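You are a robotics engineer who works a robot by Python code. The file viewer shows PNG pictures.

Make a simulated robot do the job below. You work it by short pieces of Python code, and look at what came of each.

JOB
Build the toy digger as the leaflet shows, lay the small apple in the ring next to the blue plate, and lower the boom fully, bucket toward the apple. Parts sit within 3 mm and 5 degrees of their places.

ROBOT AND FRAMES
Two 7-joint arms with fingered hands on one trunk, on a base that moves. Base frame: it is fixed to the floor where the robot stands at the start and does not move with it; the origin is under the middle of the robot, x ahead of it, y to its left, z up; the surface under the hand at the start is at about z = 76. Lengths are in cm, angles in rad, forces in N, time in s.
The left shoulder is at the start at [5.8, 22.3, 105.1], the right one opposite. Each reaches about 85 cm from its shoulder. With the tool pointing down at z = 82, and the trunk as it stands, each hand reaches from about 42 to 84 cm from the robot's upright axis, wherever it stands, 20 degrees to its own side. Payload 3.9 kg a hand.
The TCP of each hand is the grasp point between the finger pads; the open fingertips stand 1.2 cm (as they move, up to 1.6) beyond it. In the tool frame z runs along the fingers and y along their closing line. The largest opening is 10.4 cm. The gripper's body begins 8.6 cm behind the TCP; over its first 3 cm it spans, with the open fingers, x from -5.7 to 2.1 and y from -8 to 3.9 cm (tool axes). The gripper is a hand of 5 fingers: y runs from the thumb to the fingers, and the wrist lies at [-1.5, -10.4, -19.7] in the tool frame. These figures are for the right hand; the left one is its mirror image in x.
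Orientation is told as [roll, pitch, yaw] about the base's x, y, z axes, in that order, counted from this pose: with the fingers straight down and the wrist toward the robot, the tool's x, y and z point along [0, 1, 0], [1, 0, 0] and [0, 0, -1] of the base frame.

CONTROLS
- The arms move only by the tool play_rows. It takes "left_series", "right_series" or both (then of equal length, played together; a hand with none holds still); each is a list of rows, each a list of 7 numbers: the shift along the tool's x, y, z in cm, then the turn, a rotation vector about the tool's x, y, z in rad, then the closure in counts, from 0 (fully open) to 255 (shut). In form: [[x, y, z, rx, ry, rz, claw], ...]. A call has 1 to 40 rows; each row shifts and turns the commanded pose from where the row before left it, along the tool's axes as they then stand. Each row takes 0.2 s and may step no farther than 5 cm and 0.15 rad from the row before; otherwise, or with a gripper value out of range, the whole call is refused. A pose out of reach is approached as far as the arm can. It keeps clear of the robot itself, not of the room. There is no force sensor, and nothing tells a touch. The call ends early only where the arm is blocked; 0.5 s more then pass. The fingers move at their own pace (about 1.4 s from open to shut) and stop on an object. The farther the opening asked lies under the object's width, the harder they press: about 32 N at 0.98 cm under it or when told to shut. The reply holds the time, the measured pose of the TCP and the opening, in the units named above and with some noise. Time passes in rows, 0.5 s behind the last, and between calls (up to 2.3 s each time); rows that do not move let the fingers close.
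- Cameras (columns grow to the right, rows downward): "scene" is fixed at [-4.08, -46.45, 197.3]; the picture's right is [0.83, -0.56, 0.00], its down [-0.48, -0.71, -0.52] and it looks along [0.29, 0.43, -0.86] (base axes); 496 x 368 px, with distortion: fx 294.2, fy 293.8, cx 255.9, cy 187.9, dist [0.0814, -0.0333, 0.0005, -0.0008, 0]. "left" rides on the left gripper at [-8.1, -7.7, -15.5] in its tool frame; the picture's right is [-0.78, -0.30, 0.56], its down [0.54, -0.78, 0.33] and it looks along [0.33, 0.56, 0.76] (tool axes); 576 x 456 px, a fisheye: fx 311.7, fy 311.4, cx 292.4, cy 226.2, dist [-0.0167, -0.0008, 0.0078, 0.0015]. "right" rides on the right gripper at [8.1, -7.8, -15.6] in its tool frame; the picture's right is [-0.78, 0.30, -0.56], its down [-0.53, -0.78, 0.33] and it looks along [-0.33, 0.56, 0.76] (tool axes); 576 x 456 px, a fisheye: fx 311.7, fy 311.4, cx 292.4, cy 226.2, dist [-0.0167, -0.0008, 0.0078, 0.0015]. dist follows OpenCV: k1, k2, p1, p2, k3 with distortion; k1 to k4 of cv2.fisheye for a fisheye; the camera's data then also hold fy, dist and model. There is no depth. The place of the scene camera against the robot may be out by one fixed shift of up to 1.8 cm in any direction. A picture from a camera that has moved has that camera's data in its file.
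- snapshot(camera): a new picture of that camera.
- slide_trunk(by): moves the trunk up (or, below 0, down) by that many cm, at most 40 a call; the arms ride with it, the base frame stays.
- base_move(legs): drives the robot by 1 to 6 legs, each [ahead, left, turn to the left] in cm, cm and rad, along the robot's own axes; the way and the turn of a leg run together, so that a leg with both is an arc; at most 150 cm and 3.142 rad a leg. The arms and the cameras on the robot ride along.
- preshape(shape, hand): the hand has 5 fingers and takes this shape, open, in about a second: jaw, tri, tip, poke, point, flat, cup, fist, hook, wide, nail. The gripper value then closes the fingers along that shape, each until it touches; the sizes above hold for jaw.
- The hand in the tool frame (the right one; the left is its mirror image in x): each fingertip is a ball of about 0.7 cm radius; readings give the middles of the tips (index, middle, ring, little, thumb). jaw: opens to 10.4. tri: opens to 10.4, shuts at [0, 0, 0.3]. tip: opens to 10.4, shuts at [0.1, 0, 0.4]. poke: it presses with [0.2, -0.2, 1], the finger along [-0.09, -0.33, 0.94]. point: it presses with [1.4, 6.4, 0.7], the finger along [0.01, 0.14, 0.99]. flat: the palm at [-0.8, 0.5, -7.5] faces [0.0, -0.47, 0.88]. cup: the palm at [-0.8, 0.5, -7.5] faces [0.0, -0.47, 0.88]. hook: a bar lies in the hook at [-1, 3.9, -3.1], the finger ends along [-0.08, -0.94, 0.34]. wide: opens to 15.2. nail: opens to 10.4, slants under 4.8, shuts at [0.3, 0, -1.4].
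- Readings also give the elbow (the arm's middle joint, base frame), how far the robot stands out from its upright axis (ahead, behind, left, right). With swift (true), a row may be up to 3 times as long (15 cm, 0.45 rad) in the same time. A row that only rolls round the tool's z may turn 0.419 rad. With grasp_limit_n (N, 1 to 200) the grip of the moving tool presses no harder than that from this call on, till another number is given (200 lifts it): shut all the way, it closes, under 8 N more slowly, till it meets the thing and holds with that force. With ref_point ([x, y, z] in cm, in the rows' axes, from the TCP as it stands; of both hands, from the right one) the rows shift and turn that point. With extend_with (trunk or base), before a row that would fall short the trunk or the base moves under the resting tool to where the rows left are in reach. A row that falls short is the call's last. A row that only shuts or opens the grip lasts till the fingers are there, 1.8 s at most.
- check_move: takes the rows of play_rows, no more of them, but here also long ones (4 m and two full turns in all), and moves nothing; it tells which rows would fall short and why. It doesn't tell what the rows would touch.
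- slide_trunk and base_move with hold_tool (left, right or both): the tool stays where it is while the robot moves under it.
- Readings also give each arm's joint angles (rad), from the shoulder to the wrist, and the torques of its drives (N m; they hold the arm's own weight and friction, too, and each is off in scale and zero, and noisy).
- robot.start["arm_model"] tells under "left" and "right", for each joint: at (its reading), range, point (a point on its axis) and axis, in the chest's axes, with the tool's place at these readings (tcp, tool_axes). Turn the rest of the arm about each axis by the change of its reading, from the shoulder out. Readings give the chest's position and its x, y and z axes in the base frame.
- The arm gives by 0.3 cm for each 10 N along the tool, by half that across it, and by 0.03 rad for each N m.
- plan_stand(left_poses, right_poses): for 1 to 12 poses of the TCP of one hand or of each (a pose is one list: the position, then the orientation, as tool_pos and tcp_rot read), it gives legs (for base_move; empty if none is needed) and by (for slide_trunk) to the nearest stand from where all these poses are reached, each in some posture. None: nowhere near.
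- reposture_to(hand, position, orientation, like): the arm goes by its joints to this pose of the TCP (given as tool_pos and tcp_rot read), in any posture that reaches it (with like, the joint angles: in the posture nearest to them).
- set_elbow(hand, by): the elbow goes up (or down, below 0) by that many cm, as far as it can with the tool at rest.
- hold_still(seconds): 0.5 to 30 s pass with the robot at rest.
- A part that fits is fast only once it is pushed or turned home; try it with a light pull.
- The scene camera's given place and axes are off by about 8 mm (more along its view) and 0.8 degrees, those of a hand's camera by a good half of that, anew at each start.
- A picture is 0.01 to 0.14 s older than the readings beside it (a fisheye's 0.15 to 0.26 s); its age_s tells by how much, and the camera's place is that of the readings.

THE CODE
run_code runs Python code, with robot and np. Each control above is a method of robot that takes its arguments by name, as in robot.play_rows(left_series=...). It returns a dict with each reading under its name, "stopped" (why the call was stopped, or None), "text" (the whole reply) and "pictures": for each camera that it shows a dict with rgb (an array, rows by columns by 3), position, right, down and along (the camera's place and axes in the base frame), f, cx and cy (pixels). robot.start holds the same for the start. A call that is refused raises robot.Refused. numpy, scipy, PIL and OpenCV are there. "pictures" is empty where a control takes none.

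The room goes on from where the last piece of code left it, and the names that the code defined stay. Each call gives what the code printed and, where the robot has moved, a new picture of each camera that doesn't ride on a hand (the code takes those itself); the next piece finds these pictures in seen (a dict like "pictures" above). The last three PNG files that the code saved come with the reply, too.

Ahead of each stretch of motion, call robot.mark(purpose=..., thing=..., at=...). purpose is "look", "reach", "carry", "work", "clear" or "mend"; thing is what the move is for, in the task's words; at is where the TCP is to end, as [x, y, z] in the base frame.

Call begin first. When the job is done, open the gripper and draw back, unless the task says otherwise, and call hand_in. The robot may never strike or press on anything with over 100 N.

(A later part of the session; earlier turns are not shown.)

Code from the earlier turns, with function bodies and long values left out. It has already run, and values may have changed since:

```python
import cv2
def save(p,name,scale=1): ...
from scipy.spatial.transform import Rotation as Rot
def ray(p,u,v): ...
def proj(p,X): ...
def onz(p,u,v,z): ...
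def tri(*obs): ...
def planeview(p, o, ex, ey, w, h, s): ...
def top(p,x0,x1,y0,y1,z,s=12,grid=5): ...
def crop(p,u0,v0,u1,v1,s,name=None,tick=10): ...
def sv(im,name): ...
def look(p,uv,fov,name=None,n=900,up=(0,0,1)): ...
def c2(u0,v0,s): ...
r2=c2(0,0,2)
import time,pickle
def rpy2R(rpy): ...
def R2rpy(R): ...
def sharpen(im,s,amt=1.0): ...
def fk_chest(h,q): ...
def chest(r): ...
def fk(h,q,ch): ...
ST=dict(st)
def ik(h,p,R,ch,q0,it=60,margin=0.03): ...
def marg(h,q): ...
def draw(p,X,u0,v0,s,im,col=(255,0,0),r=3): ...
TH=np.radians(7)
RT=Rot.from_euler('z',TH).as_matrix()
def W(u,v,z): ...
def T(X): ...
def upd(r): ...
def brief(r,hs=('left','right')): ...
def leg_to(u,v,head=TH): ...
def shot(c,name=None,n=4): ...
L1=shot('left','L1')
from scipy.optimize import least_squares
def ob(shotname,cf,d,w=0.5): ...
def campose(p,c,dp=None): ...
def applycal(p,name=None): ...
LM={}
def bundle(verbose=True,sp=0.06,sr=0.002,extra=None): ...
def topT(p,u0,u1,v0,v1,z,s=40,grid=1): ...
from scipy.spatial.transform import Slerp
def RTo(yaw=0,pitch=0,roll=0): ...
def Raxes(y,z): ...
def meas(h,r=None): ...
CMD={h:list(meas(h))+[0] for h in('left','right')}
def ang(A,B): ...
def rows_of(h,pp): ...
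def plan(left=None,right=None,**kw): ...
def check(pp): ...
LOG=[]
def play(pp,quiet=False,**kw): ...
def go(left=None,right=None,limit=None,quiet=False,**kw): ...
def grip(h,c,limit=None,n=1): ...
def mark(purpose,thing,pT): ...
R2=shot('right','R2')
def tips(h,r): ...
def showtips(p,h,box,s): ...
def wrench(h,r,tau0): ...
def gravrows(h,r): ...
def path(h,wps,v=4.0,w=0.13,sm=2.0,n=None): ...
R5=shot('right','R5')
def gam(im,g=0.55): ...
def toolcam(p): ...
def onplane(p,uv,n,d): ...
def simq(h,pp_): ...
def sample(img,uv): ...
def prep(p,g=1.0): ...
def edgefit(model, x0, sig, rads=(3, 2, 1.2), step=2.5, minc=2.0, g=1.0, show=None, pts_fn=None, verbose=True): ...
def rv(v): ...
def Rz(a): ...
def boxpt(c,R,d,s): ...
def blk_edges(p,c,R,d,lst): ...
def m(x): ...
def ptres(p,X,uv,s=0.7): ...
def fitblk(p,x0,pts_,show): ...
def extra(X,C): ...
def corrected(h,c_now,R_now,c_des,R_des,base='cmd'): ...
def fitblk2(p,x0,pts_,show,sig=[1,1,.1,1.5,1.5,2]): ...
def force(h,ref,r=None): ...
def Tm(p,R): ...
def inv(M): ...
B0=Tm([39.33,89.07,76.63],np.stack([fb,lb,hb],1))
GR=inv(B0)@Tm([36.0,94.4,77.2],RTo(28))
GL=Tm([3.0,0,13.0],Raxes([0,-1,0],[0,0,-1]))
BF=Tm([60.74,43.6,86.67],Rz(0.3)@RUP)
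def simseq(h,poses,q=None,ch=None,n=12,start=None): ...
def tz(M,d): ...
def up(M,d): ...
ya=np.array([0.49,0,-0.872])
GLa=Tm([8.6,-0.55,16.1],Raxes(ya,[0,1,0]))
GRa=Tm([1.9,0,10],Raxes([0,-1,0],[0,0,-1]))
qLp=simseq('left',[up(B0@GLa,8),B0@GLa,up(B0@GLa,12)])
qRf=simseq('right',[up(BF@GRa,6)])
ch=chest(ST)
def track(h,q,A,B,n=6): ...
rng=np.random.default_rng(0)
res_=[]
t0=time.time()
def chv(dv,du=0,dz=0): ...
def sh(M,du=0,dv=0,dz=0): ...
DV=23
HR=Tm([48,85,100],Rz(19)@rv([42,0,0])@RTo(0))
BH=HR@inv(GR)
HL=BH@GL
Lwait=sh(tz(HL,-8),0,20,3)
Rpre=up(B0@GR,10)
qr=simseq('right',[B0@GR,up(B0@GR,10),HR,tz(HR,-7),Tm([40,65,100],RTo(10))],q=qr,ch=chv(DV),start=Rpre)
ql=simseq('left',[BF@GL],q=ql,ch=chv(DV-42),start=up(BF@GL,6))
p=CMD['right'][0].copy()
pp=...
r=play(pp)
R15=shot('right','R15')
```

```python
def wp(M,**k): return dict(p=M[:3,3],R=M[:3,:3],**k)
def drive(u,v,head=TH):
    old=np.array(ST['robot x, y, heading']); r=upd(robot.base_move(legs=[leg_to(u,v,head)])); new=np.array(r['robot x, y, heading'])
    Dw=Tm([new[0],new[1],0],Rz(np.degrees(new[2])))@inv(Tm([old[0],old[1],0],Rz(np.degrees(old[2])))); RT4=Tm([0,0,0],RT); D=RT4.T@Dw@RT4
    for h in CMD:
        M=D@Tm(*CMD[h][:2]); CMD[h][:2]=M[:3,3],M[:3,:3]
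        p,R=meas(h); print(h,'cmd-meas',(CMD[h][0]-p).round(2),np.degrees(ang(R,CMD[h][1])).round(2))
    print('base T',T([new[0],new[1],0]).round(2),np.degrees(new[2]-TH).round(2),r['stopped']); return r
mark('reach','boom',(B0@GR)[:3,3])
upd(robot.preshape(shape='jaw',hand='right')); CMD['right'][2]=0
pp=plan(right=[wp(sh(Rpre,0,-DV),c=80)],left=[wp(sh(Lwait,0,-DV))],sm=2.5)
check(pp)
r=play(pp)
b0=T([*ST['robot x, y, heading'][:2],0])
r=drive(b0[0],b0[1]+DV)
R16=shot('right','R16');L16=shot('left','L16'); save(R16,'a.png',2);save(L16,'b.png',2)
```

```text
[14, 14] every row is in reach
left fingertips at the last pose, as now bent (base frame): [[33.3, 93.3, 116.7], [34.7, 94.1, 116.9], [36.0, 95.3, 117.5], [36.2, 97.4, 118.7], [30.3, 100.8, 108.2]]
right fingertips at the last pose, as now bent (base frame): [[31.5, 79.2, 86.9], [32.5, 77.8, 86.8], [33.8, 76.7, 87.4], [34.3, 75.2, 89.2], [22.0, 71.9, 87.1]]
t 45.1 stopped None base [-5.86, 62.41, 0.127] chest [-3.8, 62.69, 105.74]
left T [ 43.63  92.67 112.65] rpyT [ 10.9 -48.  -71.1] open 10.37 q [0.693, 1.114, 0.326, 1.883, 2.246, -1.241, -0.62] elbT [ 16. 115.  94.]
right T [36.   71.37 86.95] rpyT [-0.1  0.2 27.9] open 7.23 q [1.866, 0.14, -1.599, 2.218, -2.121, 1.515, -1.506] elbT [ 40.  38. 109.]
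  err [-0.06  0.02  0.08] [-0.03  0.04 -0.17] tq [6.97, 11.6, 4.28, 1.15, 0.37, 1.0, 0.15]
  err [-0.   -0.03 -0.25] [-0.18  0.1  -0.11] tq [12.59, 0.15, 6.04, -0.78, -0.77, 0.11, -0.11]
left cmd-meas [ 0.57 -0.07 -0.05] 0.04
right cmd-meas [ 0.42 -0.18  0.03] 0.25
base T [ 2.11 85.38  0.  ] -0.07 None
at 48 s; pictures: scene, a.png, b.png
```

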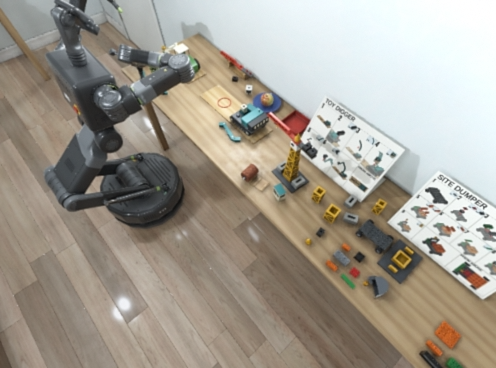

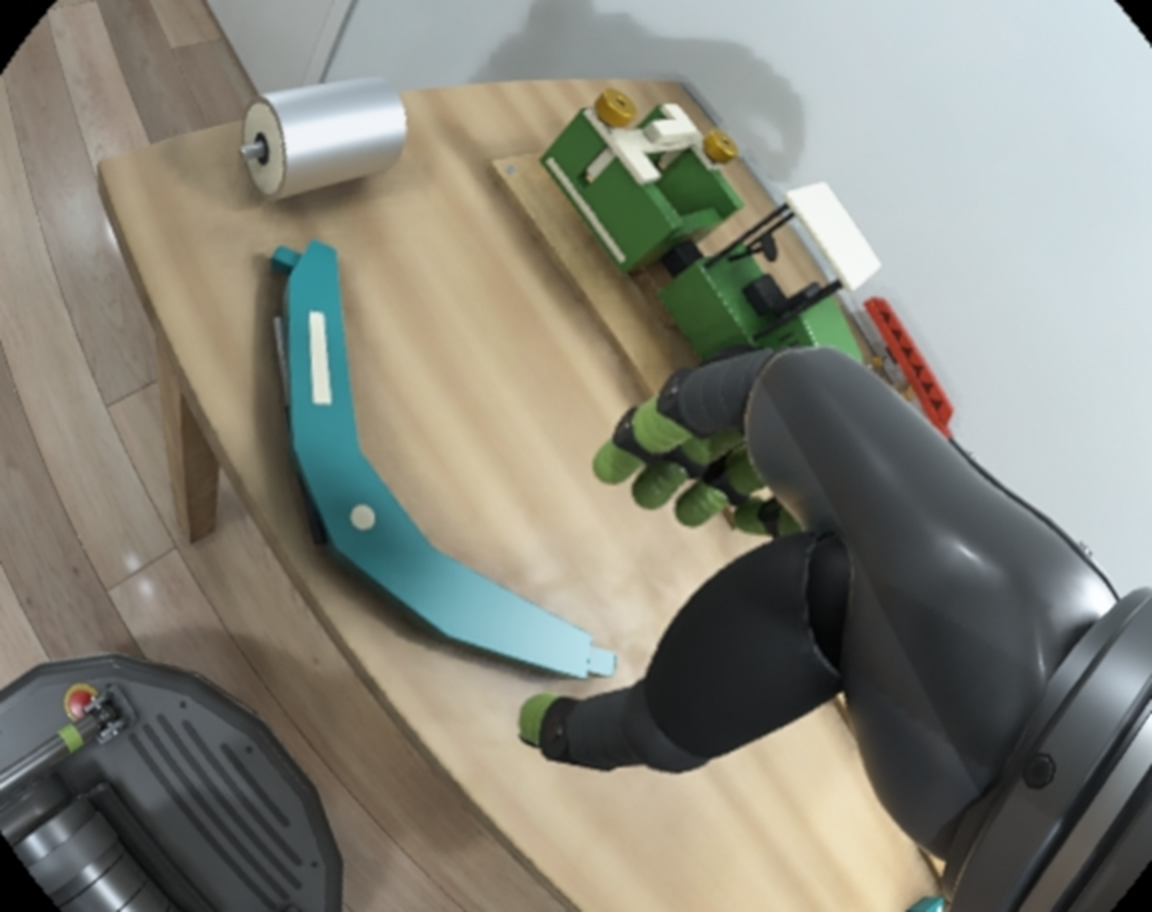

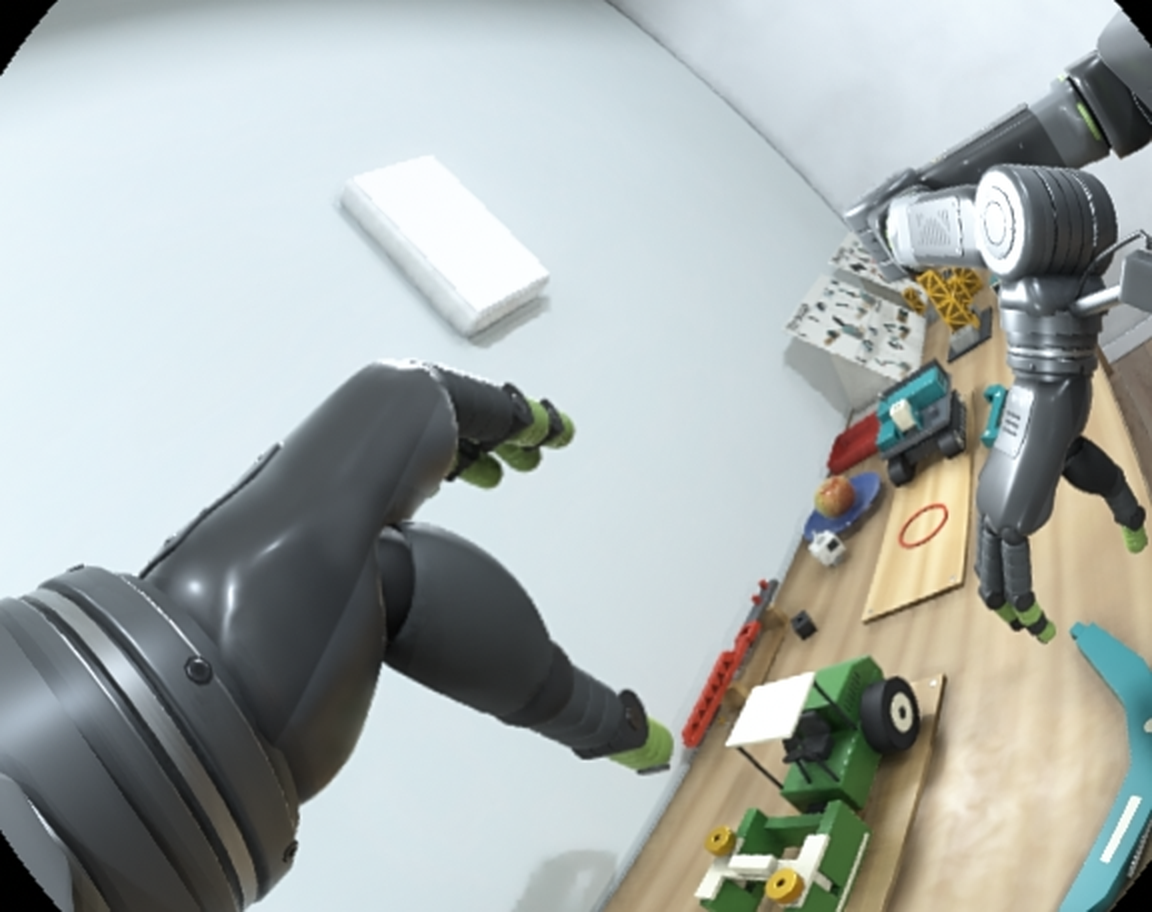

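```python
brief(ST); print(ST['chest axes'],LOG[-1]['chest axes'],LOG[-1]['chest position'])
R16=shot('right','R16');L16=shot('left','L16')
def lmcrop(p,box,s,name,keys=None):
    im=crop(p,*box,s)
    for k in keys or LM:
        uv=proj(p,LM[k])
        if box[0]<uv[0]<box[2] and box[1]<uv[1]<box[3]:
            x,y=((uv-box[:2]+.5)*s-.5); cv2.circle(im,(int(round(x)),int(round(y))),2,(255,0,0),-1); cv2.putText(im,k,(int(x)+5,int(y)-5),0,0.4,(255,0,0),1)
    sv(im,name)
lmcrop(L16,(350,170,576,456),5,'a.png')
lmcrop(R16,(120,100,330,350),6,'b.png')
lmcrop(R16,(230,30,450,170),6,'c.png')
```

```text
t 47.6 stopped None base [-8.31, 85.0, 0.121] chest [-6.66, 85.33, 105.67]
left T [ 43.62 115.19 112.62] rpyT [ 10.9 -48.  -71.3] open 10.37 q [0.695, 1.114, 0.326, 1.883, 2.246, -1.241, -0.618] elbT [ 16. 137.  94.]
right T [35.96 94.1  87.17] rpyT [-0.2  0.2 27.6] open 7.23 q [1.868, 0.14, -1.597, 2.218, -2.119, 1.517, -1.504] elbT [ 40.  60. 109.]
[[0.9788, 0.1188, -0.1669], [-0.1208, 0.9927, -0.0019], [0.1655, 0.022, 0.986]] [[0.9782, 0.1235, -0.1669], [-0.1256, 0.9921, -0.0021], [0.1653, 0.0231, 0.986]] [-3.8, 62.69, 105.74]
at 48 s; pictures: a.png, b.png, c.png
```

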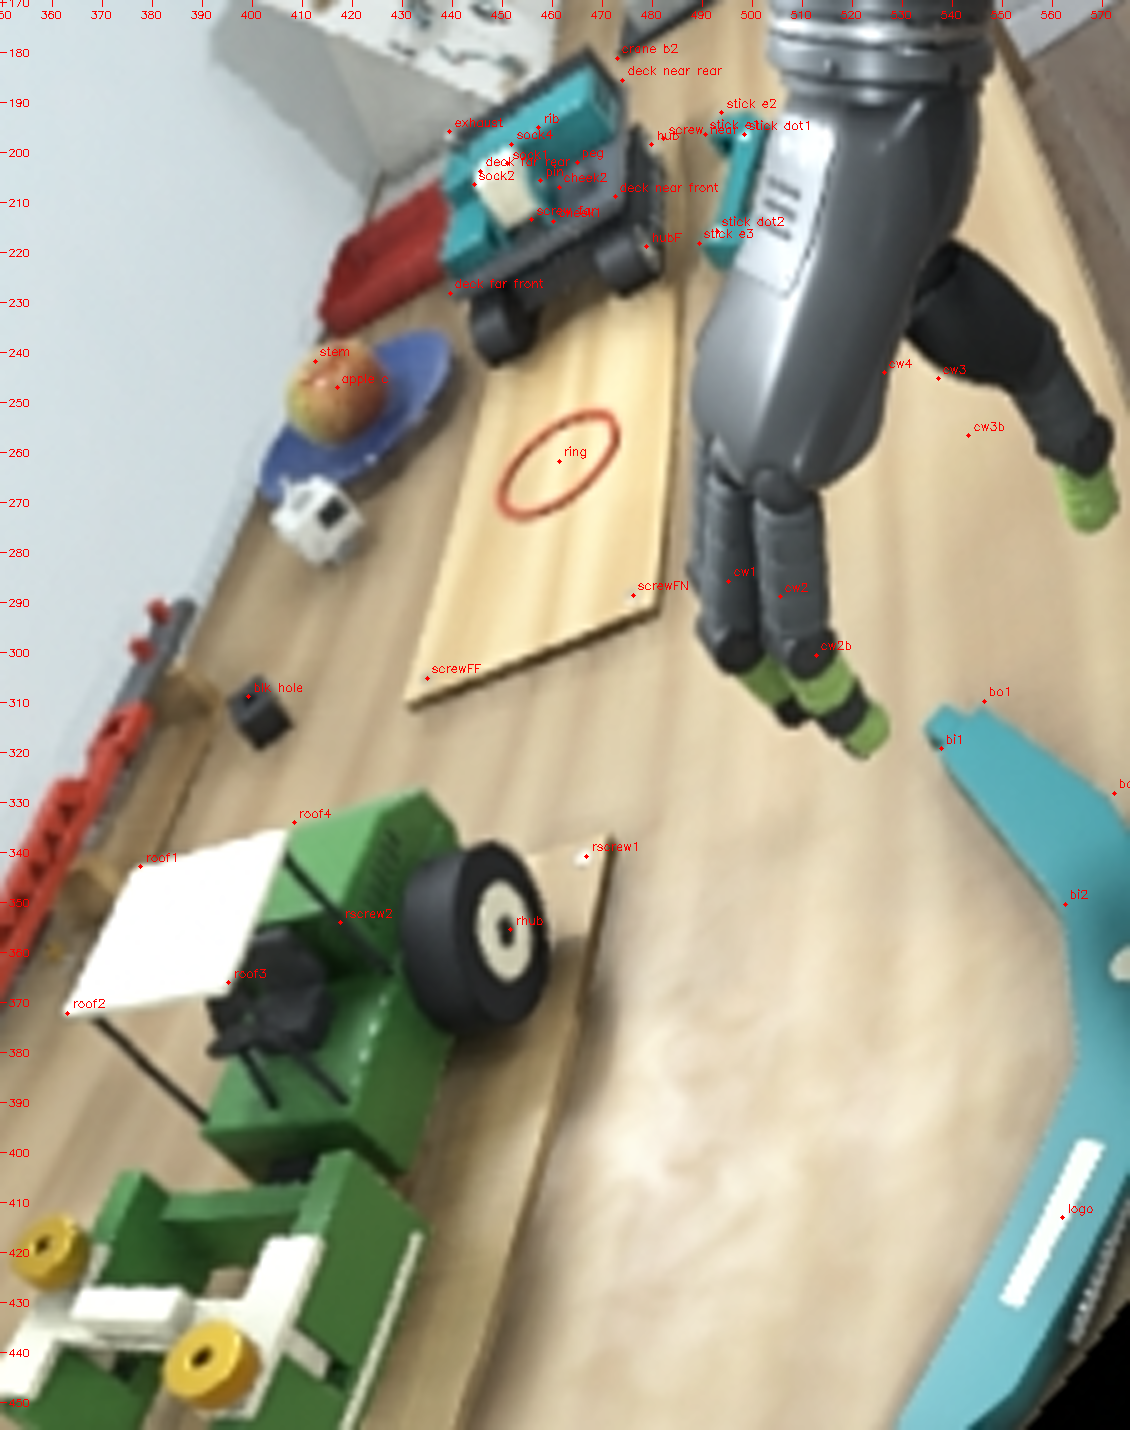

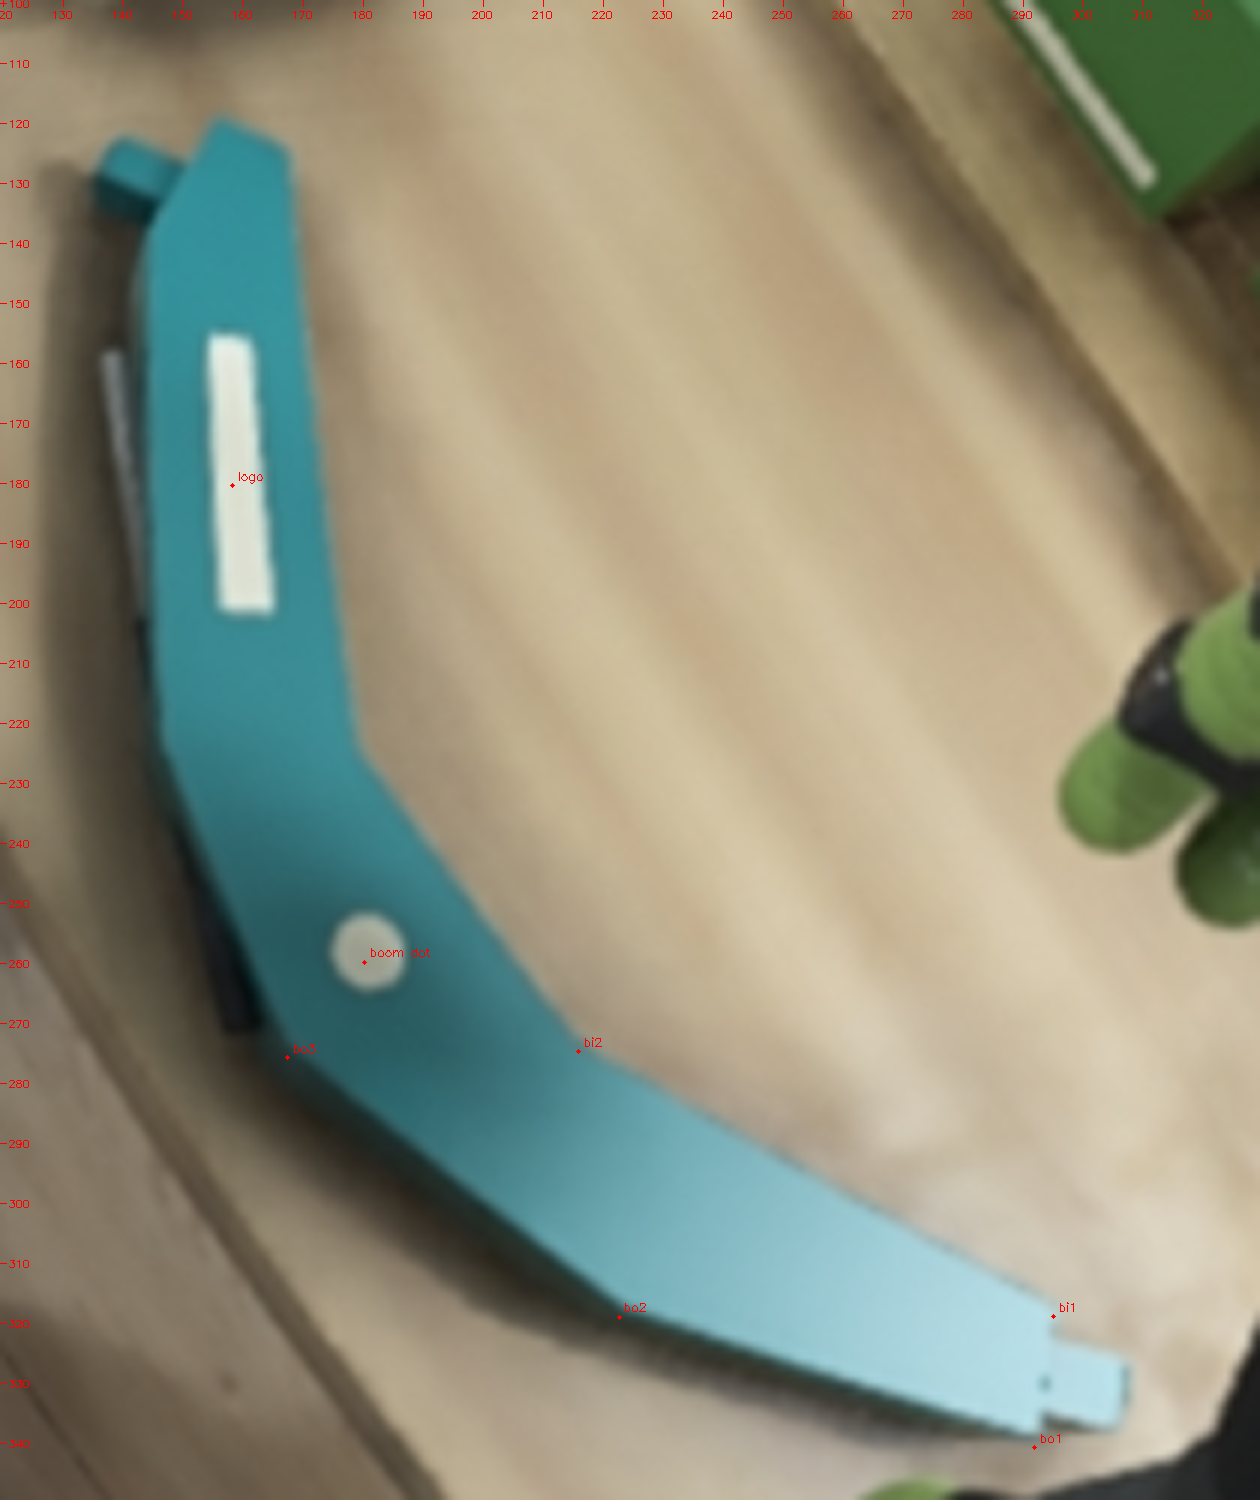

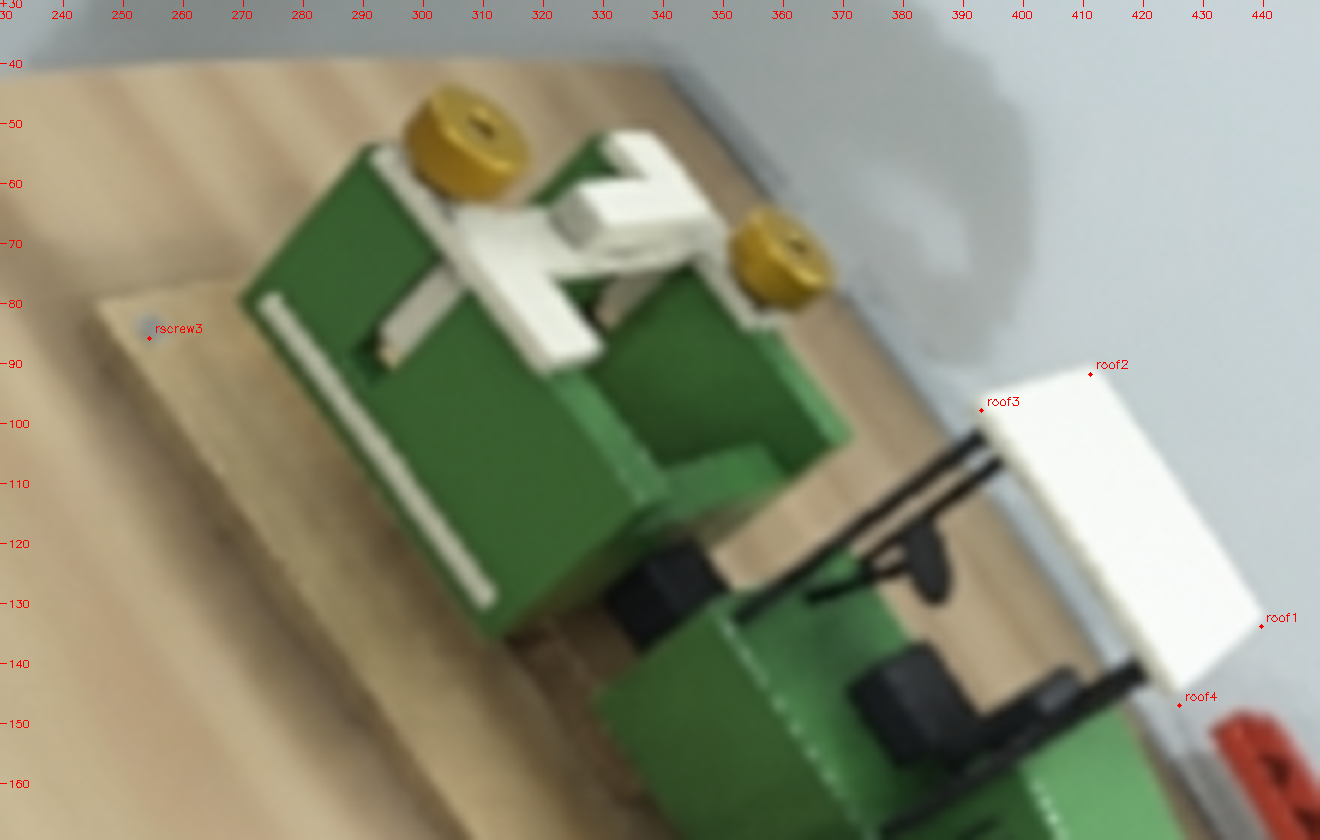

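```python
ob('L16',c2(350,170,5),{'ring':(559,465),'rhub':(506,931),'rscrew1':(583,858),'roof2':(63,1016),'roof4':(290,829),'roof1':(137,868),'logo':(1051,1222),'bi2':(1062,912),'blk hole':(252,701),'knob1':(202,1357),'knob2':(42,1245)},0.6)
ob('L16',c2(350,170,5),{'screwFN':(629,597),'screwFF':(425,681),'apple c':(337,392)},0.9)
ob('R16',c2(120,100,6),{'boom dot':(368,951),'bi2':(580,1041),'bo2':(622,1305),'bi1':(1057,1303),'bo1':(1038,1436),'logo':(238,477)})
ob('R16',c2(230,30,6),{'rscrew3':(151,329),'roof2':(1093,365),'roof3':(974,396),'roof1':(1266,617),'roof4':(1182,690),'knob1':(482,129),'knob2':(798,247)},0.6)
ob('R15',r2,{'screwFF':(14,168),'blk hole':(151,85),'stem':(465,247),'exhaust':(539,481),'stick dot2':(122,640),'stick dot1':(278,791),'ring':(67,338.5),'screw near':(480,747)},0.6)
bundle(False,extra=extra)
for k in('sock1','sock2','sock4','peg','ring','boom dot','bo1','bi1','cw3b','screwFN'): print(k,T(LM[k]).round(2))
```

```text
left [ 0.2247 -0.3522 -1.0642 -0.0008 -0.0013 -0.0049] +- [0.1793 0.1206 0.1242 0.0022 0.0021 0.0018]
right [-0.3811 -0.2129  0.7383  0.0004 -0.0065  0.0087] +- [0.1166 0.1507 0.1368 0.002  0.0019 0.0014]
scene [ 0. -0. -0. -0. -0.  0.] +- [1.5   1.5   1.5   0.012 0.012 0.012]
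sock4 [59.56 42.27 86.69] {'R8': 0.0, 'L1': 2.7}
cost 59.507090256069986 n 233
sock1 [59.56 44.77 86.69]
sock2 [62.11 44.81 86.69]
sock4 [59.56 42.27 86.69]
peg [56.48 43.25 83.96]
ring [60.74 60.75 76.72]
boom dot [ 34.41 100.09  77.6 ]
bo1 [38.66 88.41 77.55]
bi1 [40.34 89.75 77.53]
cw3b [38.38 72.4  75.9 ]
screwFN [54.95 73.75 76.73]
at 48 s; pictures: none, as the robot has not moved
```

```python
# boom outline in (f,h): outer from the foot up, then the head, then inner down
BV0=np.array([[-1.07,0],[-0.75,7.1],[1.2,12.4],[4.6,15.3],[12.6,18.7],[14.6,18.7],[14.6,17.5],[5.7,12.8],[2.75,8.5],[1.07,0]])
def unpackB(x):
    o=x[:3];yaw=x[3];t=x[4];V=BV0.copy();V[0,0]=-x[5];V[9,0]=x[5];V[1:9]=x[6:22].reshape(8,2)
    return o,yaw,t,V,x[22:]
def boomedges(p,M,t,V,pl,spec):
    def P_(f,l,h): return M[:3,:3]@np.array([f,l,h])+M[:3,3]
    a,b,Lp,pf,pa,pb,ph=pl; out=[]
    for s in spec:
        kind=s[0];t0,t1=(s[-2],s[-1])
        if kind=='o': i,sd=s[1],s[2]; j=(i+1)%10; out.append((p,P_(V[i,0],sd*t/2,V[i,1]),P_(V[j,0],sd*t/2,V[j,1]),t0,t1))
        if kind=='x': i=s[1]; out.append((p,P_(V[i,0],-t/2,V[i,1]),P_(V[i,0],t/2,V[i,1]),t0,t1))
        if kind=='pl': out.append((p,P_(s[1]*a,s[2]*b,0),P_(s[1]*a,s[2]*b,-Lp),t0,t1))
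        if kind=='ple': out.append((p,P_(-a,s[1]*b,-Lp),P_(a,s[1]*b,-Lp),t0,t1))
        if kind=='pg': out.append((p,P_(pf+s[1]*pa,s[2]*pb,V[4,1]),P_(pf+s[1]*pa,s[2]*pb,V[4,1]+ph),t0,t1))
        if kind=='pge': out.append((p,P_(pf-pa,s[1]*pb,V[4,1]+ph),P_(pf+pa,s[1]*pb,V[4,1]+ph),t0,t1))
    return out
def Blying(o,yaw): f=Rz(yaw)[:,0];l=np.array([0,0,-1.]);return Tm(o,np.stack([f,l,np.cross(f,l)],1))
Bt=Blying([39.5,89.08,76.66],39)
b16=c2(120,100,6)
for nm,xy in(('v3',(163,745)),('v4',(147,235)),('v5',(219,115)),('v6',(291,150)),('v7',(360,750)),('v8',(580,1041)),('v2',(285,1050)),('v1',(622,1305))):
    print(nm,(inv(Bt)@np.r_[T(onz(R16,*b16(*xy),77.55)),1]).round(2))
for nm,xy in(('pg1',(120,136)),('pg2',(95,178)),('pl1',(1130,1360)),('pl2',(1120,1432))):
    print(nm,(inv(Bt)@np.r_[T(onz(R16,*b16(*xy),77.15)),1]).round(2))
```

```text
v3 [ 4.71 -0.89 15.4   1.  ]
v4 [12.35 -0.89 18.81  1.  ]
v5 [15.13 -0.89 18.75  1.  ]
v6 [15.08 -0.89 17.37  1.  ]
v7 [ 5.76 -0.89 12.71  1.  ]
v8 [ 2.8  -0.89  8.47  1.  ]
v2 [ 1.27 -0.89 12.48  1.  ]
v1 [-0.69 -0.89  7.03  1.  ]
pg1 [14.21 -0.49 20.11  1.  ]
pg2 [13.24 -0.49 20.11  1.  ]
pl1 [ 0.56 -0.49 -1.81  1.  ]
pl2 [-0.66 -0.49 -1.79  1.  ]
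at 48 s; pictures: none, as the robot has not moved
```

```python
BV0=np.array([[-1.07,0],[-0.69,7.03],[1.27,12.48],[4.71,15.4],[12.35,18.8],[15.1,18.8],[15.1,17.37],[5.76,12.71],[2.8,8.47],[1.07,0]])
x0=np.r_[39.5,89.08,76.66,39,1.78,1.07,BV0[1:9].ravel(),0.58,0.58,1.8,13.7,0.5,0.5,1.3]
sg=np.r_[.3,.3,.15,1.5,.2,.2,[.3]*16,.1,.1,.2,.3,.1,.1,.2]
top_=[('o',i,-1,.08,.92) for i in range(9)]
def m(x):
    o,yaw,t,V,pl=unpackB(x);M=Blying(o,yaw);pl=pl.copy();pl[1]=pl[0];pl[5]=pl[4]
    E=boomedges(R16,M,t,V,pl,top_+[('pl',1,-1,.3,.85),('pl',-1,-1,.3,.85),('pg',1,-1,.2,.8),('pg',-1,-1,.2,.8),('pge',-1,.2,.8),('pg',-1,1,.3,.8)])
    E+=boomedges(L1,M,t,V,pl,top_+[('pl',1,-1,.3,.85)])
    E+=boomedges(R2,M,t,V,pl,top_[:3]+top_[7:]+[('o',9,-1,.1,.9),('o',0,1,.05,.5),('pl',1,-1,.35,.85),('pl',-1,-1,.2,.85),('ple',-1,.25,.75)])
    E+=boomedges(R5,M,t,V,pl,[('o',0,-1,.05,.9),('o',8,-1,.1,.95),('o',9,-1,.1,.9),('o',0,1,.05,.9),('pl',1,-1,.35,.85),('pl',-1,-1,.2,.85),('ple',-1,.25,.75),('pl',-1,1,.4,.85)])
    E+=boomedges(L16,M,t,V,pl,[('o',0,-1,.1,.8),('o',8,-1,.1,.9),('o',7,-1,.1,.9),('o',6,-1,.4,.95)])
    return E
applycal(R5)
xB=edgefit(m,x0,sg,rads=(2.5,1.5,1.2),show=[(R16,(120,100,320,350),4),(R2,(70,0,200,195),4)],step=2)
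o,yaw,BT,BV,BPL=unpackB(xB);BPL[1]=BPL[0];BPL[5]=BPL[4];B0=Blying(o,yaw);print(BT,BV.round(2),BPL.round(2))
```

```text
x [39.447 89.126 76.546 38.638  1.737  1.044 -0.73   6.837  1.365 12.472  4.661 15.397 12.444 18.881 15.072 18.809 15.11  17.468  5.726 12.665  2.788  8.388
  0.597  0.58   1.858 13.811  0.445  0.5    1.354] 
sd [0.011 0.014 0.018 0.278 0.025 0.014 0.044 0.088 0.075 0.061 0.129 0.084 0.131 0.07  0.106 0.079 0.102 0.085 0.083 0.063 0.061 0.075 0.005 0.1   0.019 0.1
 0.012 0.1   0.043] 
edges [(29, 0.11, 0.09), (30, -0.01, 0.09), (22, 0.24, 0.14), (36, 0.14, 0.25), (9, 0.03, 0.12), (5, -0.11, 0.04), (42, 0.08, 0.14), (25, -0.06, 0.07), (37, -0.02, 0.27), (4, -0.29, 0.08), (4, 0.09, 0.12), (3, 0.03, 0.09), (3, -0.09, 0.05), (2, -0.01, 0.0), (3, 0.07, 0.08), (19, 0.15, 0.08), (17, -0.02, 0.08), (12, -0.08, 0.13), (18, -0.35, 0.44), (6, -0.06, 0.13), (3, 0.46, 0.05), (25, 0.1, 0.04), (14, -0.04, 0.08), (24, -0.4, 0.2), (3, -0.24, 0.05), (29, 0.21, 0.09), (19, 0.06, 0.09), (12, -0.25, 0.11), (14, -0.09, 0.16), (33, -0.53, 0.2), (8, -0.51, 0.15), (15, 0.49, 0.09), (5, -0.52, 0.07), (6, -0.36, 0.05), (1, 0.31, 0.0), (43, -0.58, 0.13), (46, 0.51, 0.28), (10, 0.21, 0.43), (40, -0.08, 0.14), (7, 0.39, 0.08), (10, 0.33, 0.06), (4, -0.17, 0.49), (6, -0.02, 0.14), (10, -0.67, 0.1), (14, 0.15, 0.08), (12, 0.33, 0.16), (22, -0.28, 0.1)]
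1.7365528462786015 [[-1.04  0.  ]
 [-0.73  6.84]
 [ 1.37 12.47]
 [ 4.66 15.4 ]
 [12.44 18.88]
 [15.07 18.81]
 [15.11 17.47]
 [ 5.73 12.66]
 [ 2.79  8.39]
 [ 1.04  0.  ]] [ 0.6   0.6   1.86 13.81  0.44  0.44  1.35]
at 48 s; pictures: fit.png
```

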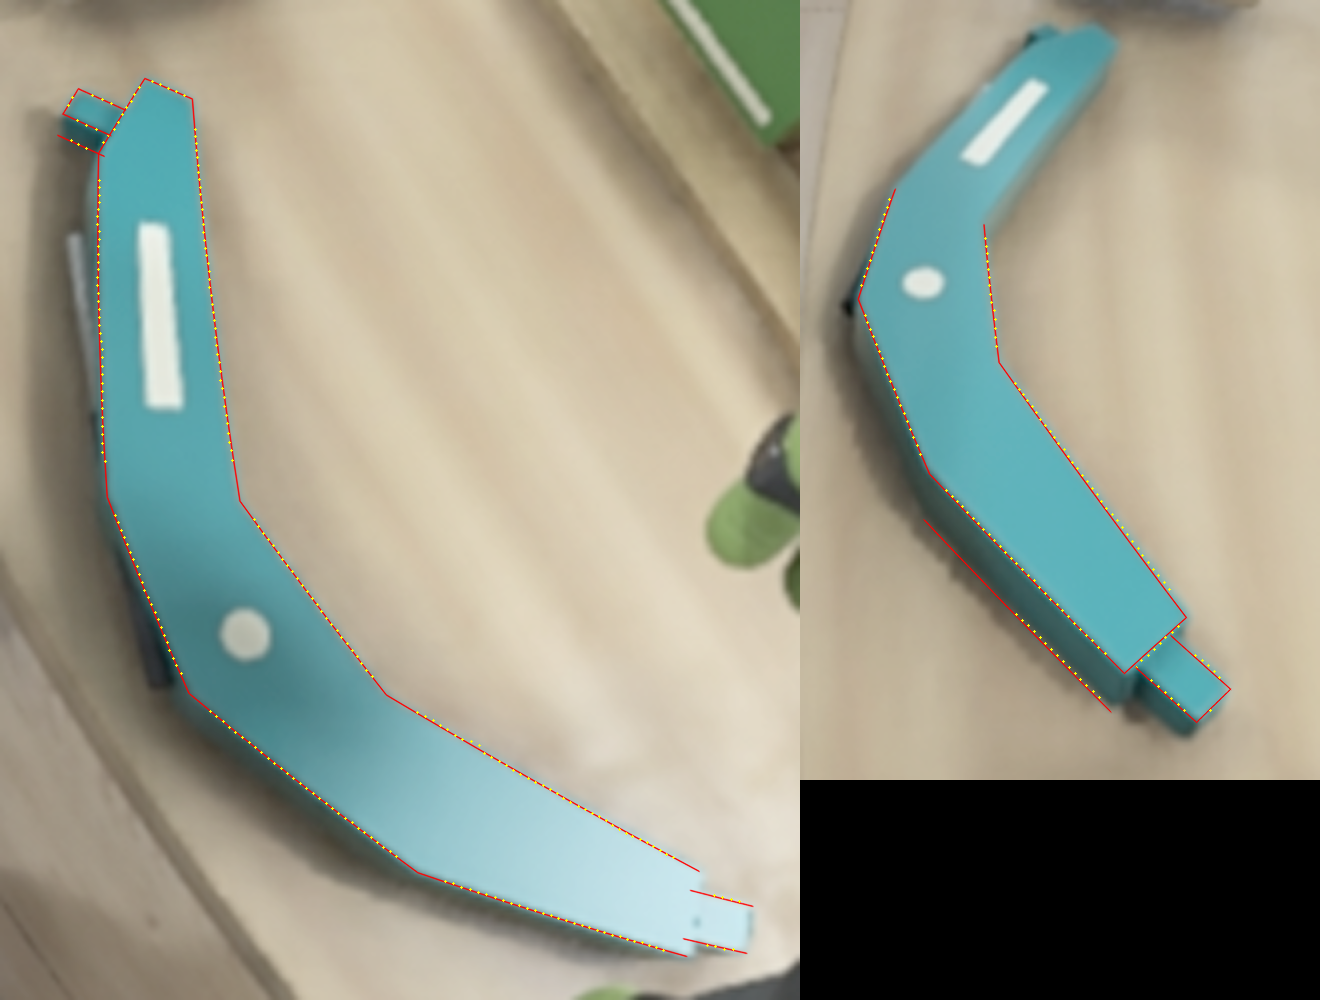

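```python
GRp=(B0@np.array([0.82,0,6.3,1]))[:3]; GRp[2]=77.1; Rg=RTo(27.5); print(GRp)
p,R=meas('right'); CMD['right'][:2]=p,R
pl_,Rl_=meas('left'); CMD['left'][:2]=pl_,Rl_
r=go(right=[dict(p=GRp+[0,0,3.5],R=Rg,v=2.5),dict(p=GRp,v=1.2)]); print(r['right_fingertips']); brief(r,('left',))
R17=shot('right','R17'); sv(showtips(R17,'right',(130,60,420,420),3),'a.png')
```

```text
[36.15424807 94.55874529 77.1       ]
t 49.4 stopped None base [-8.31, 85.0, 0.121] chest [-6.66, 85.36, 105.67]
right T [36.14 94.6  77.17] rpyT [-0.2  0.1 27.6] open 7.17 q [1.695, 0.103, -1.833, 2.164, -2.412, 1.435, -1.428] elbT [ 40.  61. 103.]
  err [-0.02  0.04  0.07] [-0.18 -0.03  0.11] tq [11.2, -1.25, 4.61, 0.43, -0.39, 0.03, -0.06]
[[0.63, 4.23, 0.48], [-1.1, 4.24, 0.32], [-2.74, 4.33, -0.05], [-4.38, 4.41, -1.33], [-0.02, -4.28, 0.26]]
t 49.4 stopped None base [-8.31, 85.0, 0.121] chest [-6.66, 85.36, 105.67]
left T [ 43.62 115.23 112.63] rpyT [ 10.9 -48.  -71.3] open 10.37 q [0.695, 1.115, 0.326, 1.881, 2.246, -1.241, -0.618] elbT [ 16. 137.  94.]
at 49 s; pictures: scene, a.png
```

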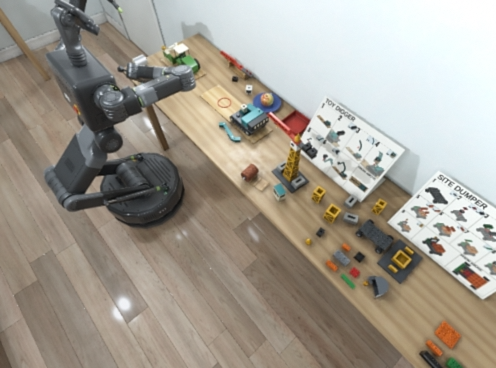

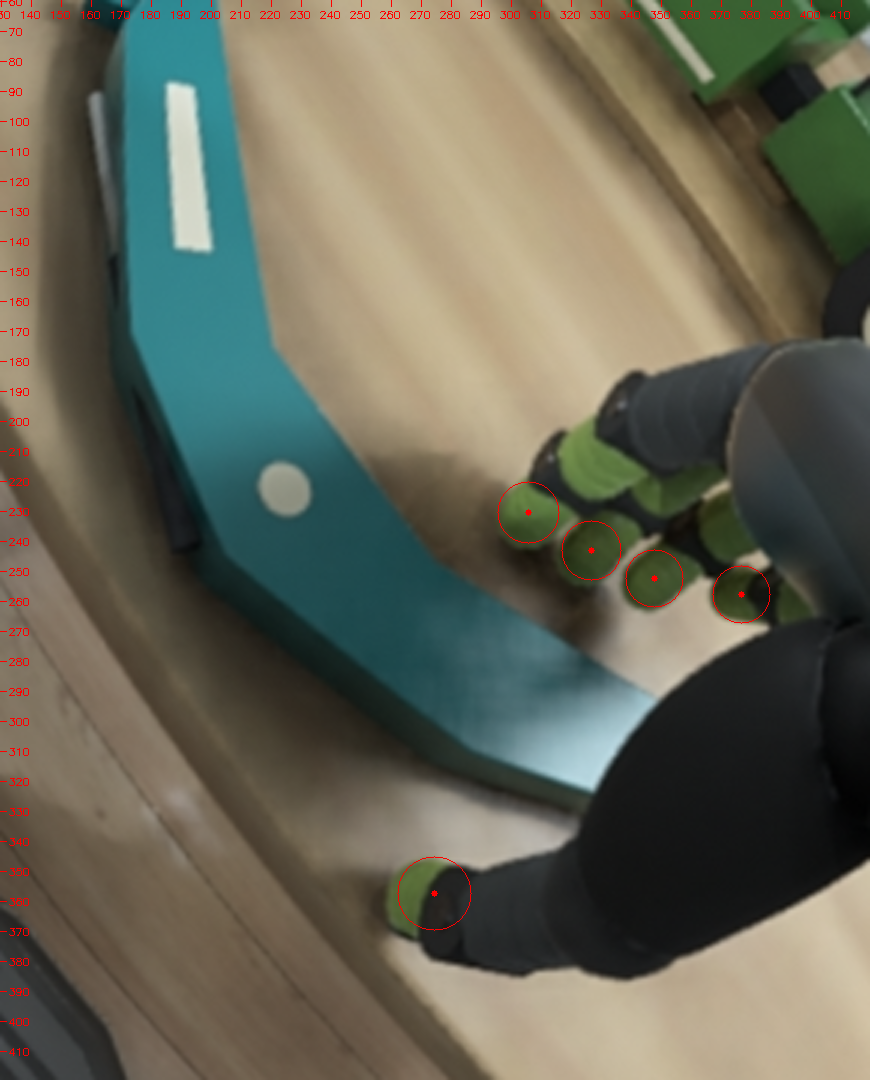

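```python
r=grip('right',218,limit=28,n=3); print(r['right_fingertips'])
p0=CMD['right'][0].copy()
mark('carry','boom',HR[:3,3])
r=go(right=[dict(p=p0+[0,0,4],v=1.2)]); print(r['right_fingertips'])
R18=shot('right','R18');L18=shot('left','L18')
sv(showtips(R18,'right',(130,30,420,420),3),'a.png');sv(showtips(L18,'right',(440,200,576,456),4),'b.png')
```

```text
t 50.6 stopped None base [-8.31, 85.0, 0.121] chest [-6.71, 85.34, 105.67]
right T [36.32 94.69 77.3 ] rpyT [-0.1 -0.1 27.7] open 1.94 q [1.696, 0.103, -1.829, 2.164, -2.409, 1.433, -1.429] elbT [ 40.  61. 103.]
  err [0.17 0.13 0.2 ] [-0.02 -0.08  0.22] tq [11.33, -0.36, 3.81, 0.23, -0.08, 0.11, -0.16]
[[0.62, 1.85, 0.49], [-1.06, 1.83, 0.51], [-2.82, 1.71, 0.05], [-4.35, 1.89, -1.26], [0.1, -2.44, 0.45]]
t 52.2 stopped None base [-8.31, 85.0, 0.121] chest [-6.65, 85.36, 105.66]
right T [36.22 94.48 81.15] rpyT [-0.2  0.2 27.6] open 2.22 q [1.766, 0.112, -1.745, 2.192, -2.295, 1.466, -1.454] elbT [ 40.  61. 106.]
  err [ 0.07 -0.08  0.05] [-0.26  0.12  0.11] tq [12.54, -0.23, 5.73, 0.16, -0.78, 0.17, -0.08]
[[0.69, 1.76, 0.41], [-1.05, 1.7, 0.32], [-2.77, 1.6, -0.04], [-4.34, 1.43, -1.15], [0.21, -2.23, 0.36]]
at 52 s; pictures: scene, a.png, b.png
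```

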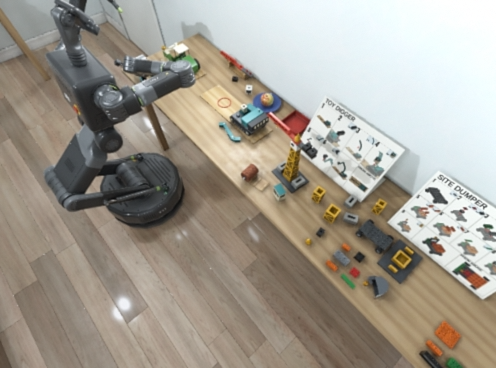

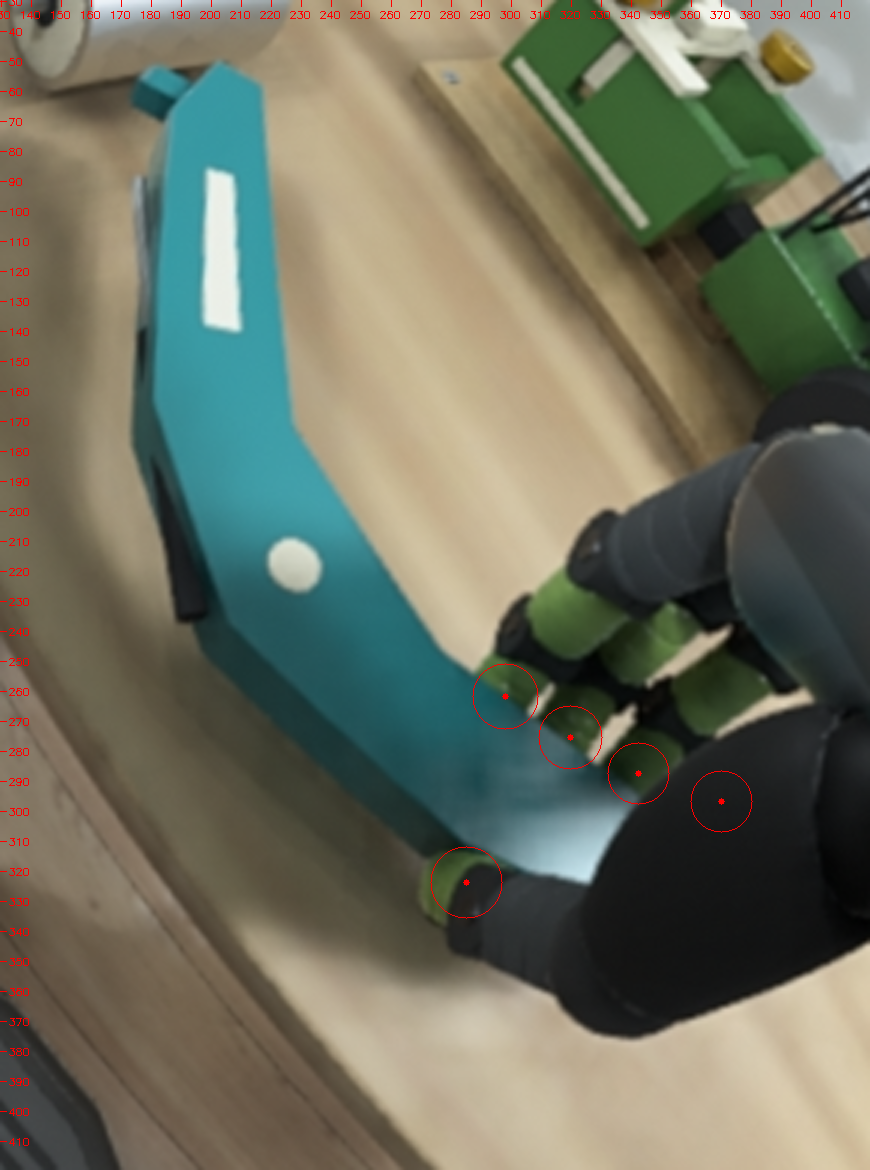

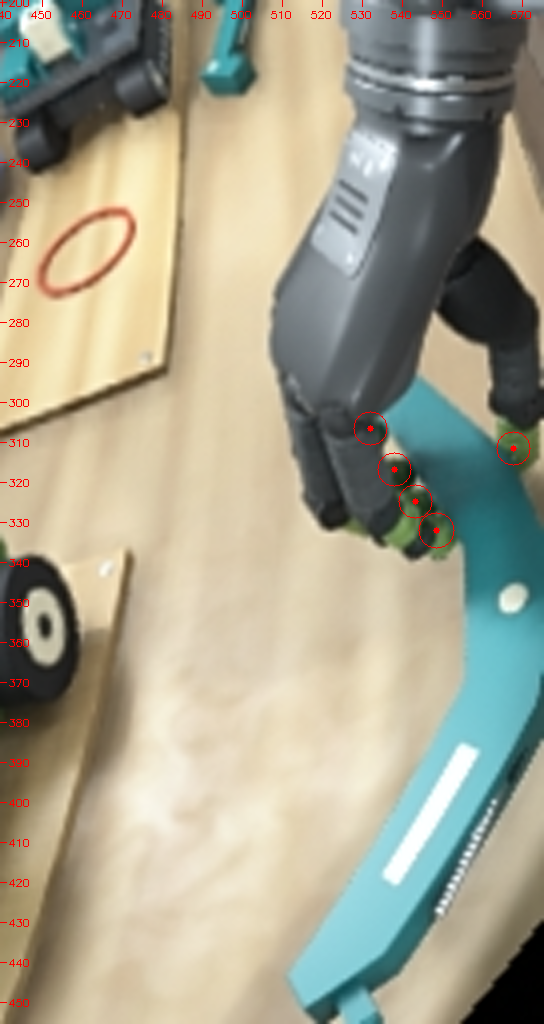

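```python
def ap(M,X): return M[:3,:3]@np.asarray(X,float)+M[:3,3]
def dM(M0,x,c=np.zeros(3)):
    # rotate by x[3:6] (deg, table axes) about the part's point c, then shift
    cw=ap(M0,c);D=rv(x[3:6]);return Tm(cw+x[:3]+D@(M0[:3,3]-cw),D@M0[:3,:3])
def fitpart(M0,edges_fn,pts_=(),c=np.zeros(3),sig=(1,1,1,8,8,8),show=None,rads=(3,2,1.2),g=1.0,minc=2.0):
    pf=(lambda x: np.concatenate([ptres(p,ap(dM(M0,x,c),X),uv,w_) for p,X,uv,w_ in pts_])) if len(pts_) else None
    x=np.zeros(6);sig=np.array(sig,float)
    if pf: x=least_squares(lambda x:np.r_[pf(x),x/sig],x,x_scale=sig).x
    x=edgefit(lambda x:edges_fn(dM(M0,x,c)),x,sig,pts_fn=pf,show=show,rads=rads,g=g,minc=minc)
    if pf: print('pts',pf(x).round(1))
    return dM(M0,x,c)
def bv(i,sd): return np.array([BV[i,0],sd*BT/2,BV[i,1]])
BDOT=(inv(B0)@np.r_[T(LM['boom dot']),1])[:3]; BDOT[1]=-BT/2-0.05; print(BDOT)
r18=c2(130,30,3);l18=c2(440,200,4)
P18=[(R18,bv(5,-1),r18(220,60),1),(R18,bv(6,-1),r18(262,85),1),(R18,bv(7,-1),r18(294,425),1),(R18,bv(8,-1),r18(444,652),1),(R18,bv(2,-1),r18(231,620),1),(R18,BDOT,r18(295,565),.7),(L18,BDOT,l18(513,598),.7),(L18,bv(6,-1),l18(287,977),1)]
def ef(M): return boomedges(R18,M,BT,BV,BPL,[('o',i,-1,.1,.9) for i in range(2,8)]+[('o',1,-1,.3,.9)])+boomedges(L18,M,BT,BV,BPL,[('o',6,-1,.1,.9),('o',7,-1,.1,.6),('o',5,-1,.1,.9)])
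M18=fitpart(up(B0,4),ef,P18,c=np.array([.8,0,6.3]),show=[(R18,(150,30,350,350),3),(L18,(480,280,576,456),5)])
GR=inv(M18)@Tm(*meas('right')); print(GR.round(2))
```

```text
[ 2.91607006 -0.91827642 11.71138415]
x [-0.357  0.071  0.025 -0.765  2.103 -5.026] 
sd [0.045 0.018 0.058 0.176 0.443 0.14 ] 
edges [(24, -0.01, 0.14), (31, 0.15, 0.24), (6, 0.11, 0.22), (5, -0.07, 0.15), (36, 0.2, 0.24), (28, -0.06, 0.06), (27, -0.05, 0.18), (28, 0.26, 0.15), (6, 0.11, 0.28), (2, 1.09, 0.0)]
pts [-0.8  0.3 -0.4  0.   0.5  1.5 -0.7 -0.  -1.   0.2 -0.5  0.7 -0.1 -1.4 -0.6  0.5]
[[ 0.1   0.99  0.03  1.07]
 [ 0.01 -0.03  1.   -0.59]
 [ 0.99 -0.1  -0.01  5.95]
 [ 0.    0.    0.    1.  ]]
at 52 s; pictures: fit.png
```

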